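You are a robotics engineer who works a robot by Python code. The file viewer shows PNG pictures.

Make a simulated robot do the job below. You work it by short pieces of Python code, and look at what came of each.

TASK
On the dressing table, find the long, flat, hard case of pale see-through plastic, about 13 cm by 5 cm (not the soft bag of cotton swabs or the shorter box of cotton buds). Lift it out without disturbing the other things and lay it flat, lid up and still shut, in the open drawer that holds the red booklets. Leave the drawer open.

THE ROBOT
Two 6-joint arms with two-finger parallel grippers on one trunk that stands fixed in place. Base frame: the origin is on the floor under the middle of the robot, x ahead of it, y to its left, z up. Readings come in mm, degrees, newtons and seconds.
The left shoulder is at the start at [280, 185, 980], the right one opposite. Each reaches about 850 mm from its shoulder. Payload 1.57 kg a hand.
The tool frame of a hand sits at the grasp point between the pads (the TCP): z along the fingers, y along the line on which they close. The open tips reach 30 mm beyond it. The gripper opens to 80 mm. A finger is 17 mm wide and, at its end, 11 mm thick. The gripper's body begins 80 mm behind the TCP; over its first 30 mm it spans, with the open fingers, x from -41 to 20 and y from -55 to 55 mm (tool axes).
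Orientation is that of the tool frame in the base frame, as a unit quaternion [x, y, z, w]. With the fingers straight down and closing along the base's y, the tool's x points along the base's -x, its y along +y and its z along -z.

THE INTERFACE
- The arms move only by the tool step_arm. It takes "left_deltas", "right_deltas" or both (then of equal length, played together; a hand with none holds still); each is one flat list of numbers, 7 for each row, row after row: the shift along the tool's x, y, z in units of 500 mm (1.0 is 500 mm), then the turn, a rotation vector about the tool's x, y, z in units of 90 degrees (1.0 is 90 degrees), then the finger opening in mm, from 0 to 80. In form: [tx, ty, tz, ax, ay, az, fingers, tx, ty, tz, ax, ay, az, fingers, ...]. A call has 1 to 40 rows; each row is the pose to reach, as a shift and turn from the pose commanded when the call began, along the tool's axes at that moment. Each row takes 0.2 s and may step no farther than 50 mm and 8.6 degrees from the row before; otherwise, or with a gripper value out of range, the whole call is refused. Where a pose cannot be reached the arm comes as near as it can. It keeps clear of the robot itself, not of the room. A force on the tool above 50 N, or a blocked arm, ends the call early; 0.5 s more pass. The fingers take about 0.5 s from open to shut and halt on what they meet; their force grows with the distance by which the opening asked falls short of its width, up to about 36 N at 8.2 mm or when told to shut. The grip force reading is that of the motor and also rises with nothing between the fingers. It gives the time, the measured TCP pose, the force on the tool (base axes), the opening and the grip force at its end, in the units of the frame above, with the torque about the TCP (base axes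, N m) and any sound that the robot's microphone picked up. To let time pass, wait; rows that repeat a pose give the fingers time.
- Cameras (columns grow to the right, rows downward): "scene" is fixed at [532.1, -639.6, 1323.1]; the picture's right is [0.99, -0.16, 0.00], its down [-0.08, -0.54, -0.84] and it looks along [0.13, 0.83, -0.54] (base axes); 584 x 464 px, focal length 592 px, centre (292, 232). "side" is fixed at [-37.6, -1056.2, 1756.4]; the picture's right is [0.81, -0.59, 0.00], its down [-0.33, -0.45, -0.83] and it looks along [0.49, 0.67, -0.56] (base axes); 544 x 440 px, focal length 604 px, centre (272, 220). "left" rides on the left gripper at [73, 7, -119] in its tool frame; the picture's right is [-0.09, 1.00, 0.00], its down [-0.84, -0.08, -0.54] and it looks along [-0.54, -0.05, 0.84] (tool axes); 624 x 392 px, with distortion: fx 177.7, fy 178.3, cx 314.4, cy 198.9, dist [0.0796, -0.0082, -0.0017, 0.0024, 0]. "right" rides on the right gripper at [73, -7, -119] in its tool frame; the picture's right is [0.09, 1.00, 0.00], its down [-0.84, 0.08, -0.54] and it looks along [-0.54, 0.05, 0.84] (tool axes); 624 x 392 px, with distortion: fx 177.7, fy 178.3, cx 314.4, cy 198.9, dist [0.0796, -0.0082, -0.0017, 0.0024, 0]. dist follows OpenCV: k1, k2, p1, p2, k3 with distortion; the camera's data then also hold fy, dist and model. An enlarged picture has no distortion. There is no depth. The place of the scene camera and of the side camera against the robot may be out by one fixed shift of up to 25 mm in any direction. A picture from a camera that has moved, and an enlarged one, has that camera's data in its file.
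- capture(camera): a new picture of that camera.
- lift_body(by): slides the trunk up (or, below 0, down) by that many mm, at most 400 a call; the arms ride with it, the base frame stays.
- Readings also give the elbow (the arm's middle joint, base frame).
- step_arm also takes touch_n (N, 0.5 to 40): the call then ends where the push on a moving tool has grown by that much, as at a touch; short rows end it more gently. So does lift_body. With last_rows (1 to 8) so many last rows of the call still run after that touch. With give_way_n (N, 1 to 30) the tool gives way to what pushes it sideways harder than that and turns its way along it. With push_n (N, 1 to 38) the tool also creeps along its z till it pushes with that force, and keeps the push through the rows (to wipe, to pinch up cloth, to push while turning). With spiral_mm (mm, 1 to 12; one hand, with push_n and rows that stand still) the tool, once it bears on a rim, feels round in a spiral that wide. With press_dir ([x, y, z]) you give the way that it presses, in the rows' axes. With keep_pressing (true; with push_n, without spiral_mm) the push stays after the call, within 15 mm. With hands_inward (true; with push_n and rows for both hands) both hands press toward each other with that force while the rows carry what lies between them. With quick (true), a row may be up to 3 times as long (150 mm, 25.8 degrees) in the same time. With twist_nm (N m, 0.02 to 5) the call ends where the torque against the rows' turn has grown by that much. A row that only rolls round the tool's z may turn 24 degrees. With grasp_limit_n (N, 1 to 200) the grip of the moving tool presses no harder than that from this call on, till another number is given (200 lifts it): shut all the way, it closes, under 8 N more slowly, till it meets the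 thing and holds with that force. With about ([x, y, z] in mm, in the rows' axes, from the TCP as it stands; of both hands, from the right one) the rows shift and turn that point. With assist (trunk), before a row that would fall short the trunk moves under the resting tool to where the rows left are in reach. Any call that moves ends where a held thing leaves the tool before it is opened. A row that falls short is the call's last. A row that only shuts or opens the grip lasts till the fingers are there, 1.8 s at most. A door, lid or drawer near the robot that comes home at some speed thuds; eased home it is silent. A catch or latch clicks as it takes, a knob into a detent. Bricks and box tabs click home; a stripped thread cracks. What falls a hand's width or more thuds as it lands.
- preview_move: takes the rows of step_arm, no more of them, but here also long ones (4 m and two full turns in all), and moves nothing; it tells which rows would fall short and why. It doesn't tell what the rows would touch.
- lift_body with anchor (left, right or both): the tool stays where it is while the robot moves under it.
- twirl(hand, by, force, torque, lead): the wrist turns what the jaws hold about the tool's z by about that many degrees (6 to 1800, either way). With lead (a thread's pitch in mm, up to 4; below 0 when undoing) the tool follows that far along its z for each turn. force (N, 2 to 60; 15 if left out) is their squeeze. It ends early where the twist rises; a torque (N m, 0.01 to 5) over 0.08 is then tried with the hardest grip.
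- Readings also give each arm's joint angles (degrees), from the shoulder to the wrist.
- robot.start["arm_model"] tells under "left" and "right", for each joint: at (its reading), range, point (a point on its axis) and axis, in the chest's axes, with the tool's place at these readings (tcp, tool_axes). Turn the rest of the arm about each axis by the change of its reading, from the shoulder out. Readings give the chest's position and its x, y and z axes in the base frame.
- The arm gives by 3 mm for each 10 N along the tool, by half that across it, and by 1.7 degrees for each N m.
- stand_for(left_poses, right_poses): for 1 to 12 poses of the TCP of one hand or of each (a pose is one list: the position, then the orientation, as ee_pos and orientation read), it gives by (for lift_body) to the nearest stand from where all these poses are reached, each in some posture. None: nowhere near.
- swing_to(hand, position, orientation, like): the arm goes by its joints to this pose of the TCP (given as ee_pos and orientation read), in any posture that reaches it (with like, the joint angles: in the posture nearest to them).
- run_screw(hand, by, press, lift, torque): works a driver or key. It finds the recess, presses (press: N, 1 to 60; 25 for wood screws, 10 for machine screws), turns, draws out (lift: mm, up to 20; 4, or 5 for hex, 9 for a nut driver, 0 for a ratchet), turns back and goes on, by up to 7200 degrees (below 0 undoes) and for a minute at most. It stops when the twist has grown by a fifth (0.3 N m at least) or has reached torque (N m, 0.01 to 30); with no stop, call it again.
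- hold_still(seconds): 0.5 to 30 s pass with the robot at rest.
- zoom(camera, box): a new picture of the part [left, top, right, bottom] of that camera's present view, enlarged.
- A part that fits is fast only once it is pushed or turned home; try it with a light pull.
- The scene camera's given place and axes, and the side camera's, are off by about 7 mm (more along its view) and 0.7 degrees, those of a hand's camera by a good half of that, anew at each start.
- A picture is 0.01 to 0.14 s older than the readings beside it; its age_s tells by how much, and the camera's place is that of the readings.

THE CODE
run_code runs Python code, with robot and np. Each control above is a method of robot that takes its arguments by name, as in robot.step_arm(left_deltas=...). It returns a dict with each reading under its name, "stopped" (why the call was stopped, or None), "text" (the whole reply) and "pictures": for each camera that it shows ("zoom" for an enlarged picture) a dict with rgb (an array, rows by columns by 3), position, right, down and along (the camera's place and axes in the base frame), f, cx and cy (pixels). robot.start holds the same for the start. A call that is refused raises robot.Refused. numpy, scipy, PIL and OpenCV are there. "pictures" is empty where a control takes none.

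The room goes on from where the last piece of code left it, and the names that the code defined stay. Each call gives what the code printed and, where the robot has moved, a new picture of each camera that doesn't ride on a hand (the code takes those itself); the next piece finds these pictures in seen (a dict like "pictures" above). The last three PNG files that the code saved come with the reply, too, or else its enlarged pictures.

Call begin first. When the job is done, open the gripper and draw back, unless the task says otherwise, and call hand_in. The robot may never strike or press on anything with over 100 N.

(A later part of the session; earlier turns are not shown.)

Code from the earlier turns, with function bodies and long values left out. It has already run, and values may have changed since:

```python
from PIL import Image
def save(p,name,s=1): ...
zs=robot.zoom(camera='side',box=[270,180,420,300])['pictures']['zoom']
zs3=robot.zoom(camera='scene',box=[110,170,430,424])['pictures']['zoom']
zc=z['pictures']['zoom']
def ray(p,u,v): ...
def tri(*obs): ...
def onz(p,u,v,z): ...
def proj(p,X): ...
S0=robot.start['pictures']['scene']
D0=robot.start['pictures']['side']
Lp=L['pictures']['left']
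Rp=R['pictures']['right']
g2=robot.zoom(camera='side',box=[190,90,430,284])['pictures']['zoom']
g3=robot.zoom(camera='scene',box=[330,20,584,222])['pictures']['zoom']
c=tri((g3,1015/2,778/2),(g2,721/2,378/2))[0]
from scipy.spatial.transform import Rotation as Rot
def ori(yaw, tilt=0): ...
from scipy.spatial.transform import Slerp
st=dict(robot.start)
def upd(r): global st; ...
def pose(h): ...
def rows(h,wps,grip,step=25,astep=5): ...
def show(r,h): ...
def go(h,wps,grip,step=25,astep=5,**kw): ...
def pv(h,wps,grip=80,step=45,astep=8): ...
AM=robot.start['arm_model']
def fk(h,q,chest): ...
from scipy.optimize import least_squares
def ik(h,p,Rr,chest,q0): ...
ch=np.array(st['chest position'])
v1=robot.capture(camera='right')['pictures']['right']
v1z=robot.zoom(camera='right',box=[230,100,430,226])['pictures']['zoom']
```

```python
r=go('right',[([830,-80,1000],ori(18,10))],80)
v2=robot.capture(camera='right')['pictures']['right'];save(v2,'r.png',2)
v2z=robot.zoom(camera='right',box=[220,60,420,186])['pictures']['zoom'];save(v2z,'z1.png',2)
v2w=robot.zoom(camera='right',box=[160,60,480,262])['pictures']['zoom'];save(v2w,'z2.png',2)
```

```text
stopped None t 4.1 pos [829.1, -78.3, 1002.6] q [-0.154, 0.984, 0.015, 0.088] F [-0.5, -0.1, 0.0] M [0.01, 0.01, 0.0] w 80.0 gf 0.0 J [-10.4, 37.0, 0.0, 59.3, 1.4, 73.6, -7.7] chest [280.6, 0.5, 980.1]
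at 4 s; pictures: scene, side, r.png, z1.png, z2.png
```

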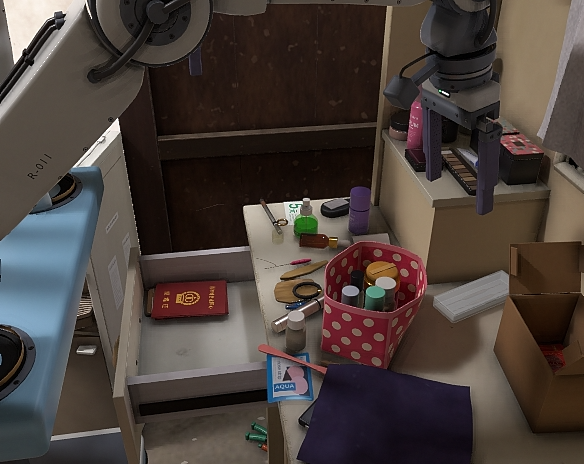

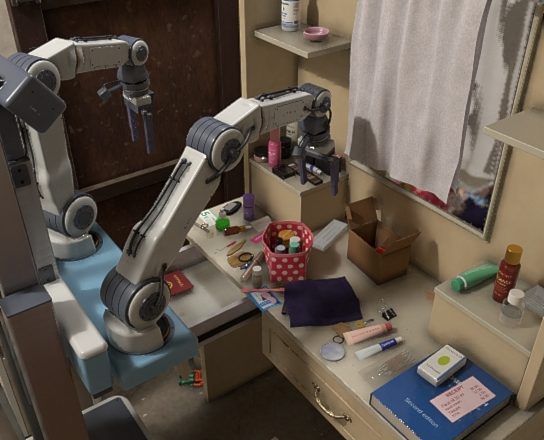

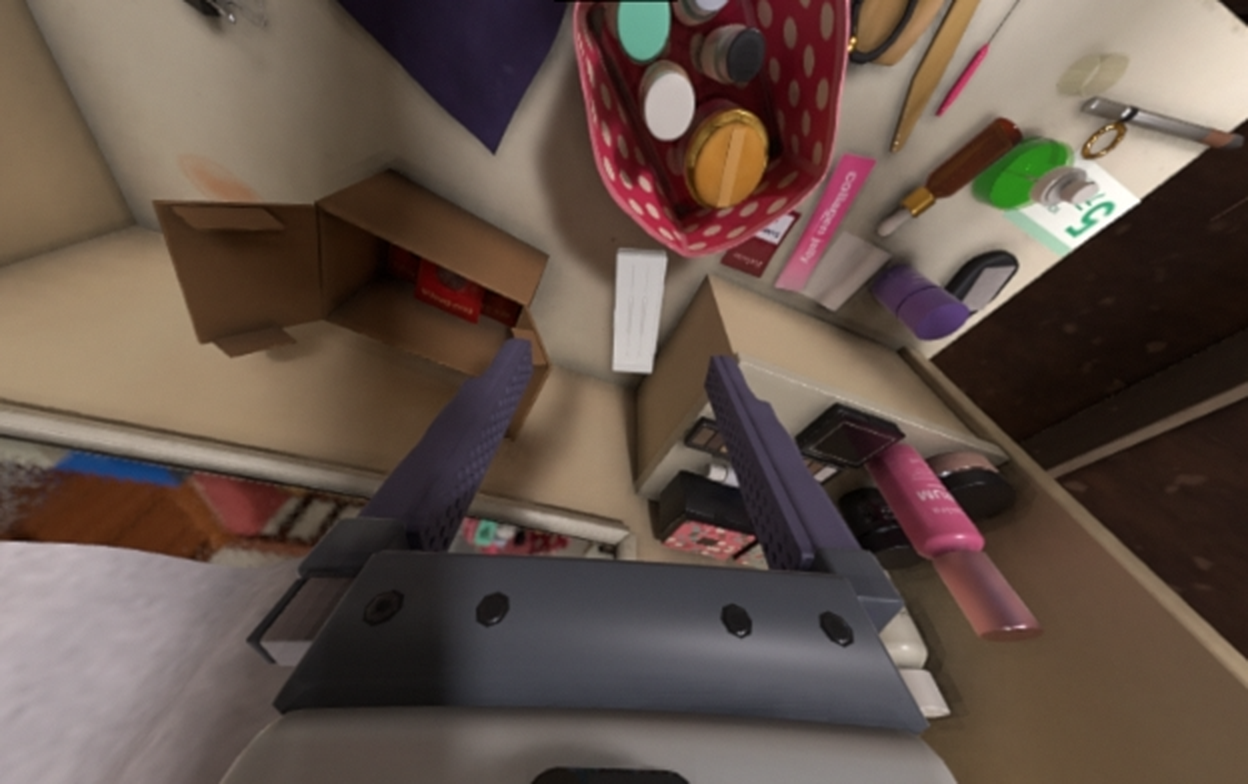

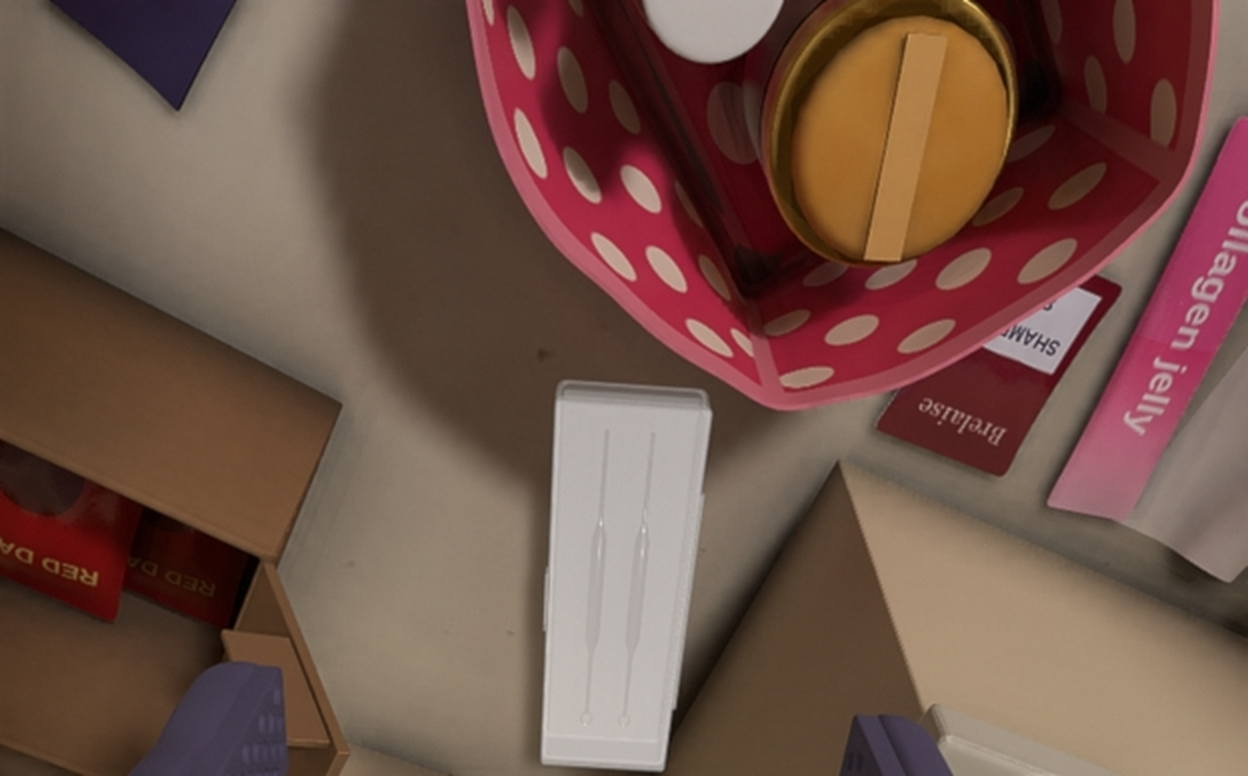

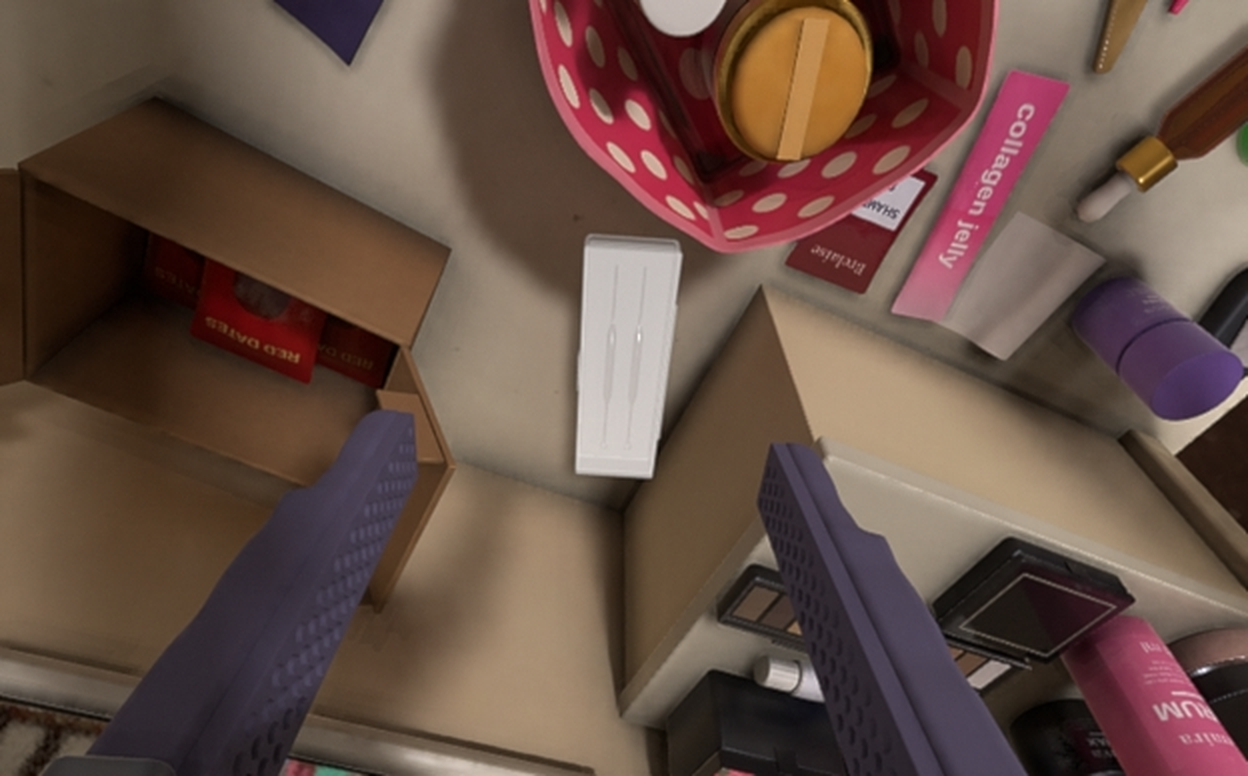

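```python
def h(p,u,v): return (p,(u-.5)/2,(v-.5)/2)
print('C top (far,-y)',tri(h(v1z,568,608),h(v2z,541,765)),tri(h(v1z,568,608),h(v2z,541,765),h(zs,563,325)))
print('D top (far,+y)',tri(h(v1z,671,606),h(v2z,665,771)),tri(h(v1z,671,606),h(v2z,665,771),h(zs,467,291),(zc,324,160)))
print('B top',tri(h(v1z,549,341),h(v2z,555,399)),tri(h(v1z,549,341),h(v2z,555,399),h(zs,389,490),(zc,170,304)))
print('B bot',tri(h(v1z,551,322),h(v2z,559,380)),tri(h(v1z,551,322),h(v2z,559,380),h(zs,387,523),(zc,168,327)))
print('A top',tri(h(v2z,712,407),(zc,107,243)))
print('spot',tri(h(v1z,533,306),h(v2z,544,354)),tri(h(v2z,544,354),h(zs,389,539),(zc,164,342)))
print('box bottom corner',tri(h(v1z,379,358),h(v2z,341,405)))
print('box rim corner',tri(h(v1z,343,520),h(v2z,277,562)))
print('flap top1',tri(h(v1z,415,679),h(v2z,350,753)),tri(h(v1z,415,679),h(v2z,350,753),(zc,347,74),h(zs,541,188)))
print('flap top2',tri(h(v1,566,471),h(v2w,380,610)),tri(h(v1,566,471),h(v2w,380,610),(zc,575,69),h(zs,744,123)))
print('cab base front',tri(h(v1z,790,366),h(v2z,839,461)))
print('cab base back',tri(h(v1z,641,645),h(v2w,624,511)))
print('cab top front', tri(h(v2z,934,707),h(g3,472,827)))
print('cab top back', tri(h(v1,674,507),h(v2w,622,717)),tri(h(v1,674,507),h(v2w,622,717),h(g3,1015,778),h(g2,721,378)))
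print('bag far corner',tri(h(v1z,715,380),h(v2z,785,410)))
print('sachet corner',tri(h(v1z,930,349),h(v2z,1002,475)))
print('jelly corner',tri(h(v1z,973,367),h(v2z,1048,507)))
print('cloth corner',tri(h(v1z,236,175),h(v2z,178,109)))
print('puff strap',tri(h(v1z,797,264),h(v2z,900,261)))
```

```text
C top (far,-y) (array([1005.3,  -30.7,  763. ]), [0.3, 0.3]) (array([964.1, -41.4, 805.8]), [1.7, 6.7, 7.6])
D top (far,+y) (array([980.6,   9.9, 774.3]), [0.5, 0.5]) (array([945.6,  -3.8, 809.6]), [2.6, 7.9, 7.2, 3.4])
B top (array([869.9, -78.2, 768.3]), [0.0, 0.0]) (array([846. , -80.2, 801.1]), [5.2, 11.0, 9.0, 7.1])
B bot (array([868. , -78.1, 758. ]), [0.0, 0.0]) (array([847.1, -79.3, 785.9]), [5.5, 10.4, 9.7, 6.5])
A top (array([832.7, -41.9, 806.8]), [8.1, 8.1])
spot (array([861.9, -85.9, 760.4]), [0.7, 0.7]) (array([843.4, -82.5, 780.3]), [11.9, 7.4, 5.3])
box bottom corner (array([ 903.3, -137.4,  754.6]), [0.1, 0.1])
box rim corner (array([ 906.1, -136.9,  848.4]), [0.8, 0.8])
flap top1 (array([ 906. , -106.6,  911.2]), [0.6, 0.6]) (array([ 878. , -108.3,  934.5]), [2.2, 6.4, 2.7, 5.1])
flap top2 (array([1006. , -117.1,  902.8]), [0.9, 0.9]) (array([ 962.5, -118. ,  932.7]), [2.1, 3.2, 1.0, 1.6])
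cab base front (array([849.2,   5.8, 779.7]), [0.7, 0.7])
cab base back (array([1029.1,   13. ,  752.9]), [0.1, 0.1])
cab top front (array([817.6, -19.7, 949.5]), [6.2, 6.2])
cab top back (array([1016.7,   10.1,  919.2]), [3.7, 3.7]) (array([983.6,  -3.7, 940.3]), [3.7, 4.2, 0.6, 1.1])
bag far corner (array([820.4, -39.7, 851.3]), [1.2, 1.2])
sachet corner (array([839.7,  62.8, 758. ]), [0.2, 0.2])
jelly corner (array([843.2,  83.7, 756.3]), [0.5, 0.5])
cloth corner (array([ 841.9, -195.8,  760.6]), [0.4, 0.4])
puff strap (array([786.1, -28.3, 838.4]), [0.4, 0.4])
at 4 s; pictures: none, as the robot has not moved
```

```python
P2=pose('right')
f1=robot.zoom(camera='scene',box=[405,125,525,220])['pictures']['zoom']
f2=robot.zoom(camera='side',box=[270,130,370,211])['pictures']['zoom']
from PIL import ImageDraw
def mark(p,pts,name,s=2,lines=None):
    im=Image.fromarray(p['rgb']).resize((p['rgb'].shape[1]*s,p['rgb'].shape[0]*s),Image.LANCZOS);d=ImageDraw.Draw(im)
    for X in pts:
        u,v=proj(p,X)*s+(s-1)/2;d.ellipse([u-2,v-2,u+2,v+2],fill=(0,255,0))
    for (A,B) in lines or []:
        pp=[tuple(proj(p,np.array(A)+(np.array(B)-np.array(A))*t)*s+(s-1)/2) for t in np.linspace(0,1,12)]
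        d.line(pp,fill=(255,255,0))
    im.save(name)
tips=[P2[0]+P2[1].apply([x,y,30]) for x in (-8.5,8.5) for y in (-51,-40,40,51)]
mark(f1,tips,'z1.png');mark(f2,tips,'z2.png');mark(v2w,tips,'z3.png')
print([proj(f1,t).round(1)*2 for t in tips]);print([proj(f2,t).round(1)*2 for t in tips])
```

```text
[array([999.2, 939.8]), array([930.8, 895. ]), array([479. , 599.6]), array([422.6, 562.8]), array([883.2, 997.2]), array([815.6, 951.4]), array([370.4, 649.4]), array([314.8, 611.8])]
[array([809.8, 705.8]), array([768.4, 691. ]), array([475.6, 585.4]), array([436.4, 571.2]), array([771.2, 748.2]), array([729.6, 733. ]), array([435.8, 625.8]), array([396.6, 611.4])]
at 4 s; pictures: z1.png, z2.png, z3.png
```

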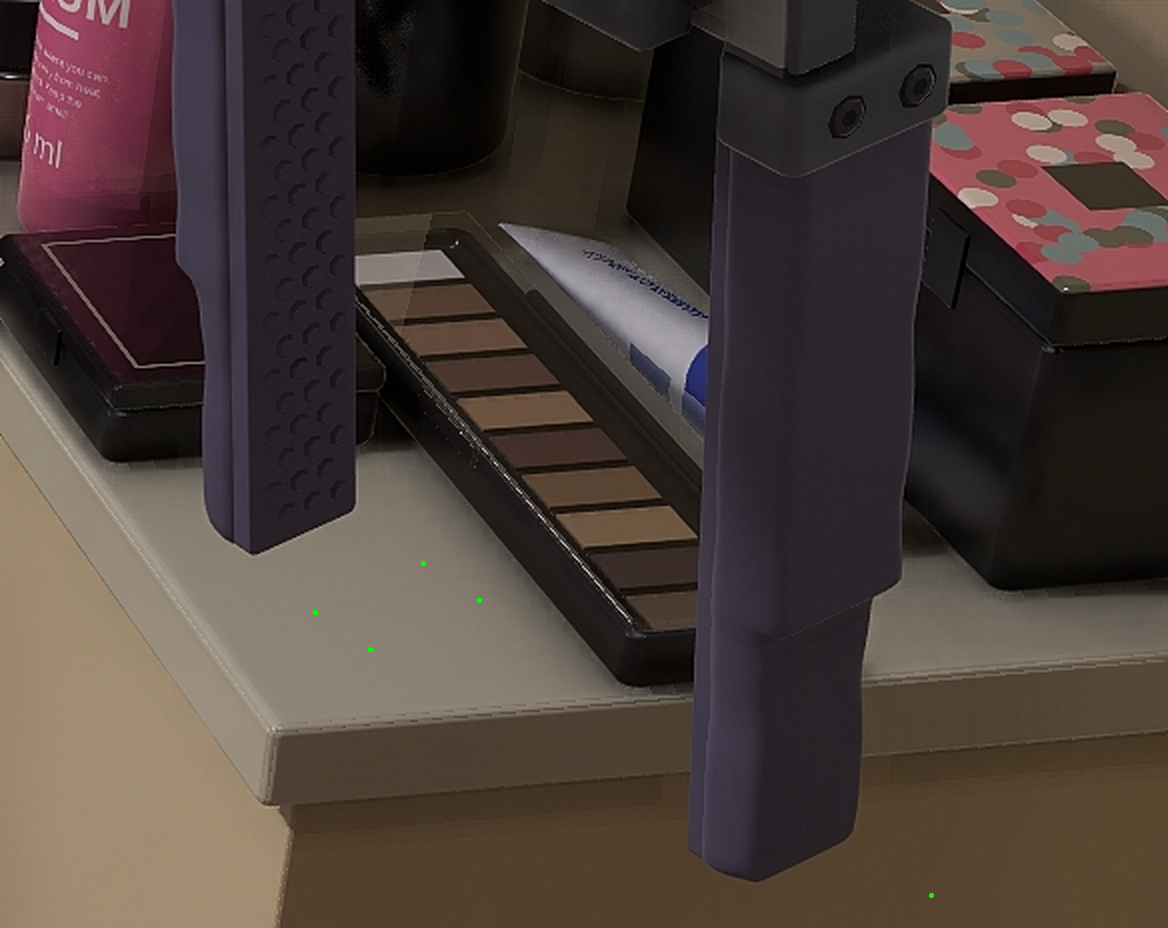

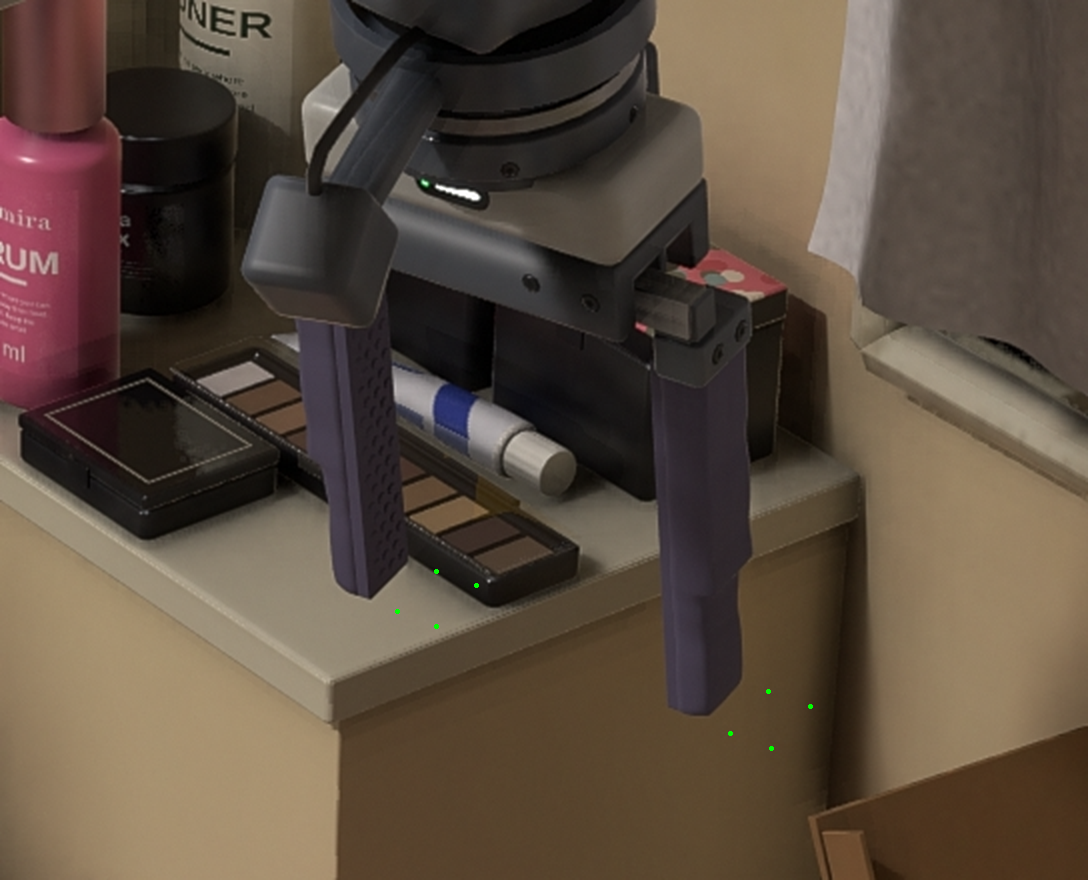

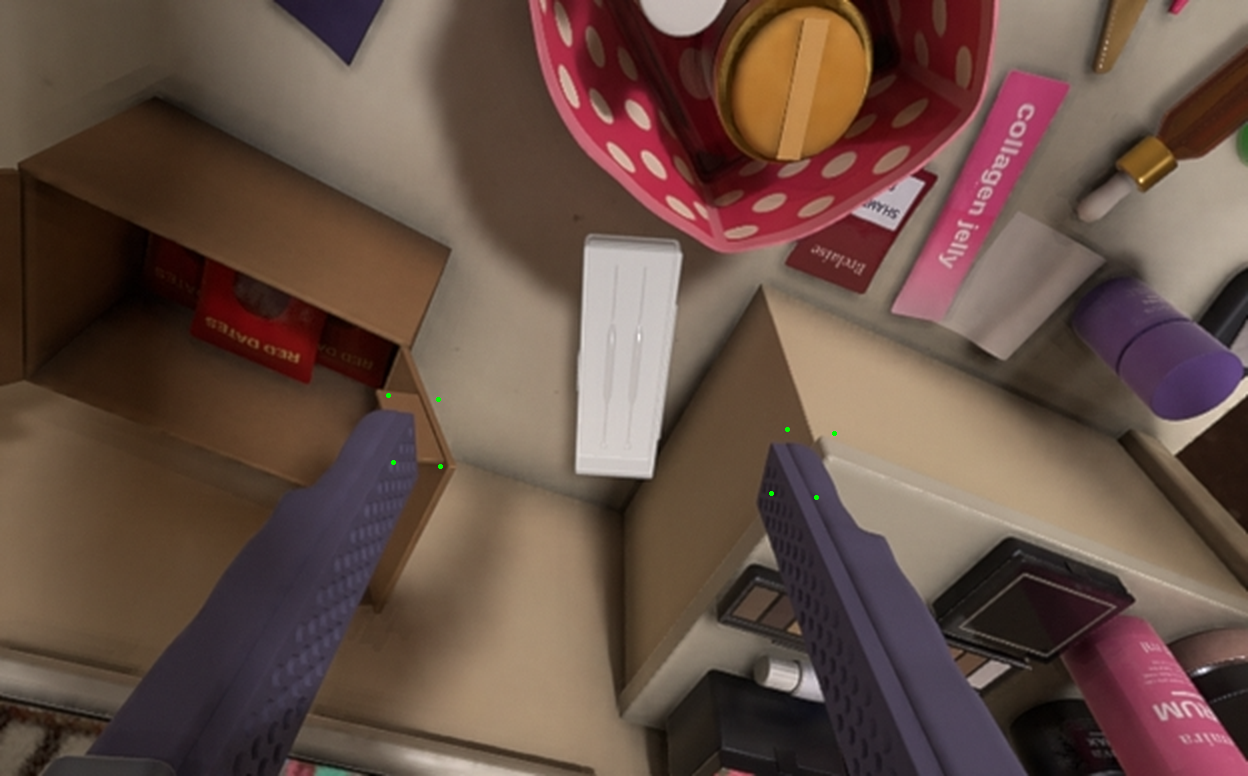

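```python
def H(c,p,u,v): return (c,p,(u-.5)/2,(v-.5)/2)
def O(c,p,u,v): return (c,p,u,v)
obs={
'Ctop':[H('R',v1z,568,608),H('R',v2z,541,765),H('D',zs,563,325)],
'Dtop':[H('R',v1z,671,606),H('R',v2z,665,771),H('D',zs,467,291),O('S',zc,324,160)],
'Btop':[H('R',v1z,549,341),H('R',v2z,555,399),H('D',zs,389,490),O('S',zc,170,304)],
'Bbot':[H('R',v1z,551,322),H('R',v2z,559,380),H('D',zs,387,523),O('S',zc,168,327)],
'Atop':[H('R',v2z,712,407),O('S',zc,107,243)],
'spot':[H('R',v2z,544,354),H('D',zs,389,539),O('S',zc,164,342)],
'boxbot':[H('R',v1z,379,358),H('R',v2z,341,405),O('S',zc,297,413),H('D',zs,558,569)],
'boxrim':[H('R',v1z,343,520),H('R',v2z,277,562),O('S',zc,342,238),H('D',zs,577,361)],
'boxbot2':[H('R',v1z,12,237),H('R',v2w,157,97),H('D',zs,783,769)],
'flap1':[H('R',v1z,415,679),H('R',v2z,350,753),O('S',zc,347,74),H('D',zs,541,188)],
'flap2':[H('R',v1,566,471),H('R',v2w,380,610),O('S',zc,575,69),H('D',zs,744,123)],
'cabfront':[H('R',v2z,934,707),H('S',f1,273,730),H('D',f2,330,682)],
'cabback':[H('R',v2w,622,717),H('S',g3,1015,778),H('D',f2,861,476)],
'cabbaseback':[H('R',v1z,641,645),H('R',v2w,624,511)],
'bagfar':[H('R',v1z,715,380),H('R',v2z,785,410)],
'sachet':[H('R',v1z,930,349),H('R',v2z,1002,475)],
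'jelly':[H('R',v1z,973,367),H('R',v2z,1048,507)],
'cloth':[H('R',v1z,236,175),H('R',v2z,178,109),H('D',zs,543,703),O('S',S0,470,386),H('R',Rp,678,447)],
'strap':[H('R',v1z,797,264),H('R',v2z,900,261),H('S',zs3,1043,351),H('D',zs,157,374)],
'tblcorner':[H('L',Lp,638,303),H('R',Rp,1151,318),O('D',D0,174,221),H('R',v1,1224,103),O('S',S0,243,206)],
'booklet':[H('S',zs3,432,522),H('L',Lp,490,258),H('R',Rp,940,249)],
'booklet2':[H('S',zs3,150,537),H('L',Lp,466,141),H('R',Rp,1021,120)],
'dspot':[H('S',zs3,265,663),H('L',Lp,422,196),H('R',Rp,912,172)],
'curtain':[H('S',g3,951,527),H('D',f2,808,248)],
}
known=[(P2[0]+P2[1].apply([8.5,40,30]),[H('S',f1,253,554),H('D',f2,370,599),H('R',v2w,773,444)]),
(P2[0]+P2[1].apply([-8.5,40,30]),[H('S',f1,355,510),H('D',f2,407,559),H('R',v2w,757,503)]),
(P2[0]+P2[1].apply([8.5,-40,30]),[H('S',f1,689,851),H('D',f2,667,707),H('R',v2w,414,414)]),
(P2[0]+P2[1].apply([-8.5,-40,30]),[H('R',v2w,416,475)])]
cams='RLSD'
def corr(c,p,x=None):
    x=CAL if x is None else x
    i=cams.index(c);t=x[6*i:6*i+3];w=x[6*i+3:6*i+6]
    A=np.array([p['right'],p['down'],p['along']],float).T
    q=dict(p);q['position']=np.array(p['position'])+A@t+(x[24:27] if c in 'SD' else 0)
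    B=A@Rot.from_rotvec(w,degrees=True).as_matrix()
    q['right'],q['down'],q['along']=B.T
    return q
def bundle():
    names=list(obs);X0=np.concatenate([tri(*[o[1:] for o in obs[n]])[0] for n in names])
    def res(x,detail=False):
        out=[];det={}
        def one(X,o,sig):
            q=corr(o[0],o[1],x);d=np.linalg.norm(X-q['position'])
            e=(proj(q,X)-np.array(o[2:]))
            mmpp=d/q['f']
            return e*mmpp/np.hypot(sig,0.7*mmpp),e*mmpp
        for j,n in enumerate(names):
            X=x[27+3*j:30+3*j];det[n]=[]
            for o in obs[n]:
                a,b=one(X,o,0.7);out.append(a);det[n].append(round(float(np.linalg.norm(b)),1))
        for j,(X,os_) in enumerate(known):
            det[j]=[]
            for o in os_:
                a,b=one(X,o,0.6);out.append(a);det[j].append(round(float(np.linalg.norm(b)),1))
        sg=np.array([3,3,3,.4,.4,.4]*2+[5,5,8,.6,.6,.6]*2+[14]*3)
        out.append(x[:27]/sg)
        return det if detail else np.concatenate(out)
    s=least_squares(res,np.r_[np.zeros(27),X0],loss='soft_l1',f_scale=2)
    det=res(s.x,True);P={n:s.x[27+3*j:30+3*j] for j,n in enumerate(names)}
    for n in det: print(n,P[n].round(1) if n in P else '',det[n])
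    print(s.x[:24].reshape(4,6).round(2),s.x[24:27].round(1))
    return s.x[:27],P
np.set_printoptions(suppress=True,linewidth=150)
CAL,PT=bundle()
```

```text
Ctop [989.9 -29.2 775.4] [0.6, 0.8, 0.4]
Dtop [976.9  14.6 773.4] [0.6, 0.4, 0.5, 0.4]
Btop [862.7 -73.8 775. ] [0.2, 1.3, 0.7, 1.6]
Bbot [863.5 -72.9 759.7] [0.3, 0.5, 0.4, 0.3]
Atop [848.1 -31.5 775.9] [0.2, 0.2]
spot [859.  -79.6 757.7] [0.4, 0.4, 0.3]
boxbot [ 897.  -131.2  758.6] [0.3, 0.4, 0.3, 0.1]
boxrim [ 897.5 -131.1  852.9] [1.2, 1.0, 0.7, 0.4]
boxbot2 [ 883.5 -263.7  758.2] [0.6, 1.1, 0.5]
flap1 [ 900.8 -102.3  910.9] [0.6, 0.5, 0.3, 0.4]
flap2 [ 991.1 -112.1  909.5] [2.1, 1.4, 0.7, 0.5]
cabfront [837.6   1.4 919.5] [1.1, 2.1, 1.1]
cabback [1019.8   12.5  912.5] [0.6, 0.9, 0.6]
cabbaseback [1021.2   16.2  756.8] [0.2, 0.3]
bagfar [817.6 -35.4 850.7] [1.2, 1.0]
sachet [836.5  66.3 759.6] [0.0, 0.0]
jelly [840.   87.  758.2] [0.3, 0.3]
cloth [ 838.2 -188.8  761.1] [0.6, 0.4, 0.3, 1.0, 3.2]
strap [786.2 -22.8 831.9] [0.6, 2.4, 1.9, 3.5]
tblcorner [601.5 297.2 758.4] [1.6, 1.6, 3.1, 2.1, 0.6]
booklet [554.  104.5 670.3] [1.5, 3.6, 5.1]
booklet2 [429.2 116.8 667.6] [1.1, 2.7, 0.6]
dspot [477.9  39.1 656.7] [0.1, 0.6, 1.4]
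curtain [ 934.8  -51.8 1031.3] [0.1, 0.1]
0  [0.3, 0.6, 1.1]
1  [0.8, 1.3, 0.2]
2  [0.8, 0.6, 0.8]
3  [1.1]
[[ 3.34 -3.07  2.71 -0.12  0.31  0.31]
 [ 1.17  2.38 -1.34 -0.12  0.05  0.16]
 [-0.94  0.24 -3.94 -0.39  0.32  0.15]
 [ 1.71  0.11  3.63 -0.05  0.03  0.13]] [  7.  -11.2  -2. ]
at 4 s; pictures: none, as the robot has not moved
```

```python
def boxl(x0,x1,y0,y1,z0,z1,P=None):
    c=[np.array([x,y,zz],float) for x in (x0,x1) for y in (y0,y1) for zz in (z0,z1)]
    if P is not None: c=[P[0]+P[1].apply(a) for a in c]
    return [(c[i],c[j]) for i in range(8) for j in range(i+1,8) if bin(i^j).count('1')==1]
f3=robot.zoom(camera='scene',box=[370,0,560,151])['pictures']['zoom']
f4=robot.zoom(camera='side',box=[265,100,375,189])['pictures']['zoom']
ln=boxl(-17,17,-45,45,-95,-80,P2)+boxl(-8.5,8.5,-55,-40,-80,30,P2)+boxl(-41,20,-55,55,-110,-80,P2)
cp=[P2[0]+P2[1].apply(a) for a in ([73,-7,-119],[0,0,-225],[0,0,-155])]
mark(corr('S',f3),cp,'z1.png',lines=ln);mark(corr('D',f4),cp,'z2.png',lines=ln)
v2c=robot.zoom(camera='right',box=[300,120,430,202])['pictures']['zoom'];save(v2c,'z3.png',2)
```

```text
at 4 s; pictures: z1.png, z2.png, z3.png
```

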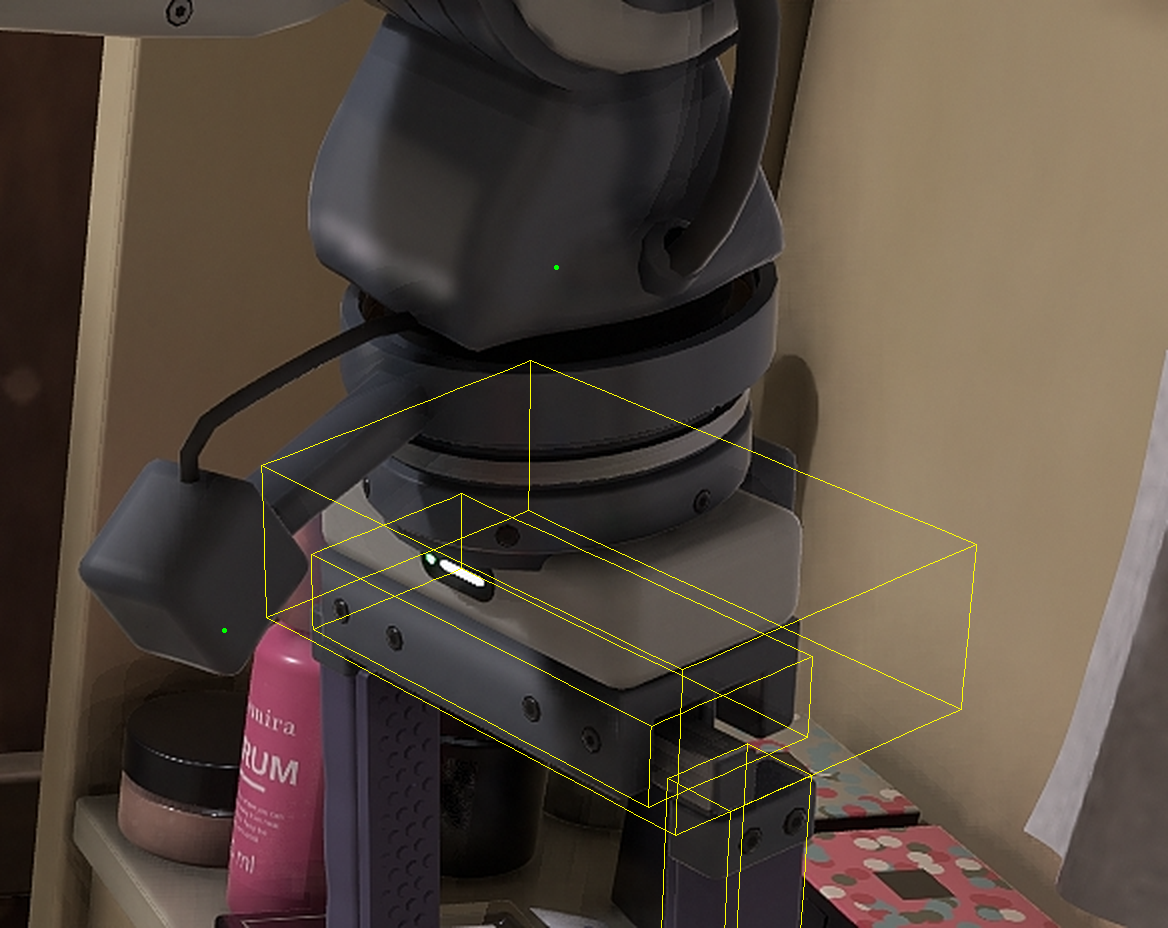

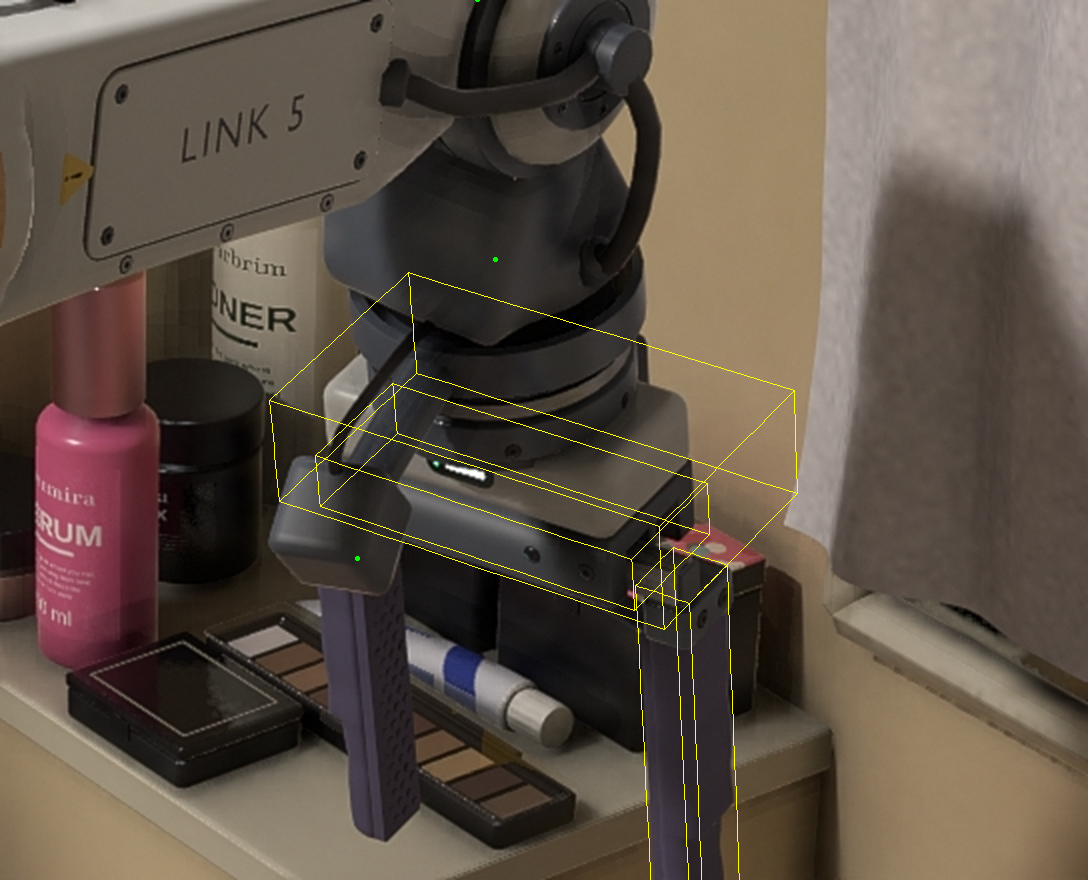

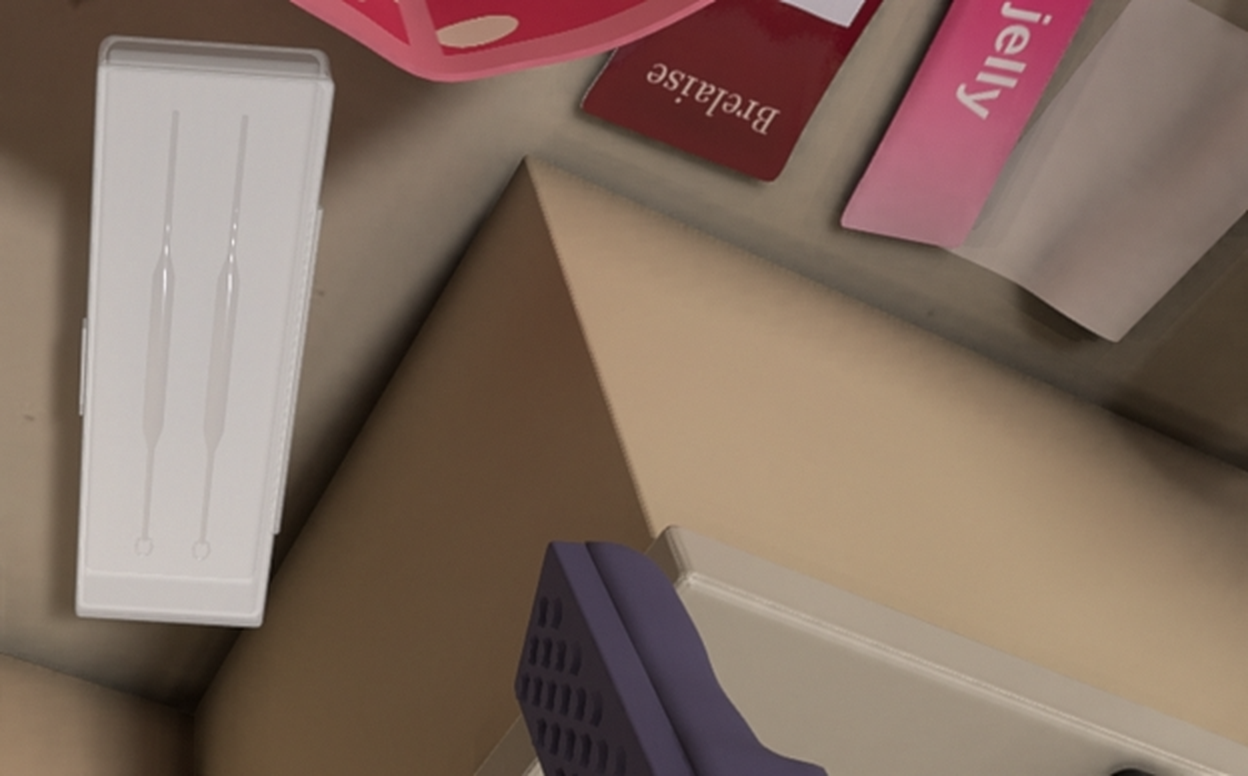

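```python
obs['cabfront']=[H('R',v2c,686,582),H('S',f1,273,730),H('D',f2,330,682)]
obs['cabfrontlow']=[H('R',v2c,671,527),H('S',f1,268,804),H('D',f2,331,722)]
CAL,PT=bundle()
v2cc=corr('R',v2c)
def oz(c,p,u,v,z): return onz(corr(c,p),(u-.5)/2,(v-.5)/2,z)
print('cab base',oz('R',v2c,526,157,758),oz('R',v2c,197,712,758))
print('case top',[oz('R',v2c,*uv,775) for uv in [(98,66),(334,80),(76,615),(262,627)]])
print('case bot',[oz('R',v2c,*uv,758) for uv in [(102,36),(326,50)]])
print('hinge',[oz('R',v2c,*uv,770) for uv in [(322,210),(279,533)]],'catch',[oz('R',v2c,*uv,768) for uv in [(82,320),(79,414)]])
print('bag rim',[oz('R',v2z,*uv,851) for uv in [(470,10),(500,140),(560,245),(660,325),(785,410),(900,385),(1050,305),(1190,190)]])
# camera cube corners
for a,b in [((80,567),(270,545)),((235,674),(375,595)),((308,565),(412,512)),((160,461),(305,457))]:
    X,e=tri((corr('S',f3),a[0]/2,a[1]/2),(corr('D',f4),b[0]/2,b[1]/2));print(P2[1].inv().apply(X-P2[0]).round(0),e)
```

```text
Ctop [990.3 -29.  775. ] [0.5, 0.7, 0.3]
Dtop [977.4  15.  772.6] [0.6, 0.4, 0.4, 0.3]
Btop [862.7 -73.7 774.7] [0.1, 1.2, 0.8, 1.5]
Bbot [863.5 -72.9 759.4] [0.3, 0.4, 0.4, 0.3]
Atop [848.1 -31.5 775.6] [0.3, 0.3]
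spot [859.  -79.6 757.4] [0.3, 0.5, 0.3]
boxbot [ 897.1 -131.3  758.2] [0.2, 0.3, 0.3, 0.1]
boxrim [ 897.6 -131.2  852.7] [1.1, 0.9, 0.7, 0.3]
boxbot2 [ 883.5 -263.9  757.9] [0.5, 1.0, 0.4]
flap1 [ 901.  -102.3  910.6] [0.5, 0.5, 0.3, 0.3]
flap2 [ 991.6 -112.1  909.1] [2.0, 1.4, 0.6, 0.5]
cabfront [845.8  12.6 912.1] [1.0, 0.6, 0.6]
cabback [1020.9   13.1  911.7] [0.6, 0.8, 0.5]
cabbaseback [1020.9   16.2  757.1] [0.2, 0.3]
bagfar [817.3 -35.4 850.9] [1.2, 1.0]
sachet [836.3  66.3 759.7] [0.1, 0.1]
jelly [839.7  86.9 758.3] [0.3, 0.3]
cloth [ 838.1 -188.9  760.8] [0.6, 0.3, 0.3, 1.0, 2.8]
strap [786.  -22.8 831.9] [0.6, 2.4, 2.2, 3.5]
tblcorner [601.3 296.9 758.8] [1.6, 1.9, 3.3, 2.5, 1.1]
booklet [553.8 104.2 670.9] [1.6, 3.6, 5.1]
booklet2 [429.2 116.4 668.4] [1.0, 2.6, 0.7]
dspot [477.7  38.8 657.4] [0.2, 0.7, 1.7]
curtain [ 936.   -50.7 1030.6] [0.0, 0.1]
cabfrontlow [846.2  12.8 899.8] [0.0, 0.1, 0.0]
0  [0.4, 0.7, 0.9]
1  [0.6, 1.3, 0.5]
2  [1.0, 0.6, 0.6]
3  [1.2]
[[ 3.46 -3.35  2.39 -0.15  0.3   0.29]
 [ 1.03  2.42 -1.46 -0.12  0.03  0.13]
 [-0.49  0.26 -3.53 -0.42  0.36  0.25]
 [ 1.27  0.13  2.44 -0.07  0.07  0.18]] [  6.  -11.3  -0.9]
cab base [853.   17.3 758. ] [1021.8   17.4  758. ]
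case top [array([864. , -73.5, 775. ]), array([848.7, -30.9, 775. ]), array([990.6, -29. , 775. ]), array([976. ,  14.3, 775. ])]
case bot [array([864.6, -73. , 758. ]), array([849.6, -30.9, 758. ])]
hinge [array([875.3, -19.7, 770. ]), array([952.1,   7.6, 770. ])] catch [array([919.2, -55.6, 768. ]), array([941.5, -47.6, 768. ])]
bag rim [array([ 776.3, -122.4,  851. ]), array([ 793.2, -110.6,  851. ]), array([805.7, -93.2, 851. ]), array([811.8, -67.9, 851. ]), array([817.2, -34.6, 851. ]), array([802.5, -14.2, 851. ]), array([776.2,   5.3, 851. ]), array([748.1,  16.8, 851. ])]
[  94.    1. -135.] [0.5, 0.5]
[  76.  -14. -114.] [0.8, 0.8]
[  63.  -17. -130.] [0.6, 0.6]
[  77.    3. -147.] [0.1, 0.1]
at 4 s; pictures: none, as the robot has not moved
```

```python
N0=np.array([856.3,-52.2]);YAW=19.4;ax=np.array([np.cos(np.radians(YAW)),np.sin(np.radians(YAW))]);lat=np.array([-ax[1],ax[0]])
def bp(x0,x1,y0,y1,z0,z1,d=4):
    g=np.meshgrid(*[np.linspace(a,b,max(2,int((b-a)/d)+1)) for a,b in ((x0,x1),(y0,y1),(z0,z1))]);return np.stack([a.ravel() for a in g],1)
def cyl(r,z0,z1): return np.array([[r*np.cos(a),r*np.sin(a),zz] for a in np.linspace(0,6.28,40) for zz in np.linspace(z0,z1,8)])
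def hand(w):
    a=w/2
    cam=bp(-13,13,-13,13,-24,4)@np.array([[0.09,1,0],[-.84,.08,-.54],[-.54,.05,.84]])+[73,-7,-119]
    return dict(fing=np.vstack([bp(-8.5,8.5,a,a+11,5,30),bp(-8.5,8.5,-a-11,-a,5,30),bp(-9.5,9.5,a,a+15,-85,5),bp(-9.5,9.5,-a-15,-a,-85,5)]),
      body=np.vstack([bp(-20,20,-44,44,-115,-80),bp(-41,0,-22,22,-125,-85),cyl(38,-200,-115),cyl(55,-260,-190)]),cam=cam)
def dbox(P,lo,hi):
    d=np.maximum(np.array(lo)-P,P-np.array(hi));return np.where((d>0).any(1),np.linalg.norm(np.maximum(d,0),axis=1),d.max(1))
from scipy.spatial import cKDTree
rim=np.array([[740,-130],[776,-122],[793,-111],[806,-93],[812,-68],[817,-35],[802,-14],[776,5],[748,17],[690,-10],[670,-85],[740,-130]])
bagp=np.array([[*(rim[i]+(rim[i+1]-rim[i])*t),zz] for i in range(len(rim)-1) for t in np.linspace(0,1,12) for zz in (830,840,852)])
def quad(a,b,c,d): 
    a,b,c,d=map(np.array,(a,b,c,d));return np.array([(a*(1-u)+b*u)*(1-v)+(d*(1-u)+c*u)*v for u in np.linspace(0,1,30) for v in np.linspace(0,1,30)])
boxp=np.vstack([quad([897,-131,758],[990,-141,758],[990,-141,853],[897,-131,853]),quad([897,-131,853],[990,-141,853],[991,-112,910],[901,-102,911]),quad([897,-131,758],[883,-264,758],[883,-264,853],[897,-131,853])])
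kb,kx=cKDTree(bagp),cKDTree(boxp)
def clear(p,Rr,w):
    out={}
    for n,P in hand(w).items():
        W=Rr.apply(P)+p
        out[n]=[round(float(a)) for a in (min(dbox(W,[852,17,700],[1021,260,900]).min(),dbox(W,[846,12.5,899],[1021,260,912]).min()),kx.query(W)[0].min(),kb.query(W)[0].min(),dbox(W,[930,-500,1000],[1021,0,1600]).min())]
    return out
def gp(s,t,dz=3):
    # s: place of the pad contact along the case
    zt=758+dz+30*np.cos(np.radians(t))+8.5*np.sin(np.radians(t))
    return np.r_[N0+ax*(s-(zt-767)*np.tan(np.radians(t))),zt]
print('cab, box, bag, curtain')
for t in (10,15,20):
    for s in (30,40,50):
        print(t,s,gp(s,t).round(1),clear(gp(s,t),ori(YAW,t),62))
```

```text
cab, box, bag, curtain
10 30 [880.4 -43.7 792. ] {'fing': [14, 28, 36, 129], 'body': [14, 18, 28, 28], 'cam': [89, 90, 34, 153]}
10 40 [889.9 -40.4 792. ] {'fing': [11, 29, 46, 126], 'body': [11, 18, 37, 19], 'cam': [81, 82, 33, 146]}
10 50 [899.3 -37.1 792. ] {'fing': [7, 30, 56, 124], 'body': [8, 19, 46, 10], 'cam': [74, 74, 33, 139]}
15 30 [878.2 -44.5 792.2] {'fing': [15, 30, 28, 132], 'body': [18, 22, 19, 46], 'cam': [98, 101, 28, 166]}
15 40 [887.7 -41.2 792.2] {'fing': [11, 28, 38, 129], 'body': [15, 18, 28, 37], 'cam': [90, 92, 25, 159]}
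15 50 [897.1 -37.8 792.2] {'fing': [8, 29, 47, 127], 'body': [12, 18, 37, 28], 'cam': [82, 84, 24, 152]}
20 30 [876.  -45.3 792.1] {'fing': [15, 35, 19, 137], 'body': [22, 30, 10, 64], 'cam': [108, 110, 22, 179]}
20 40 [885.4 -41.9 792.1] {'fing': [12, 30, 29, 134], 'body': [19, 24, 18, 55], 'cam': [99, 102, 19, 172]}
20 50 [894.8 -38.6 792.1] {'fing': [9, 29, 38, 131], 'body': [15, 19, 27, 46], 'cam': [91, 93, 16, 165]}
at 4 s; pictures: none, as the robot has not moved
```

```python
d1=robot.zoom(camera='scene',box=[95,230,335,421])['pictures']['zoom'];save(d1,'z1.png',2)
d2=robot.zoom(camera='left',box=[70,10,350,186])['pictures']['zoom'];save(d2,'z2.png',2)
d3=robot.zoom(camera='side',box=[130,220,290,350])['pictures']['zoom'];save(d3,'z3.png',2)
```

```text
at 4 s; pictures: z1.png, z2.png, z3.png
```

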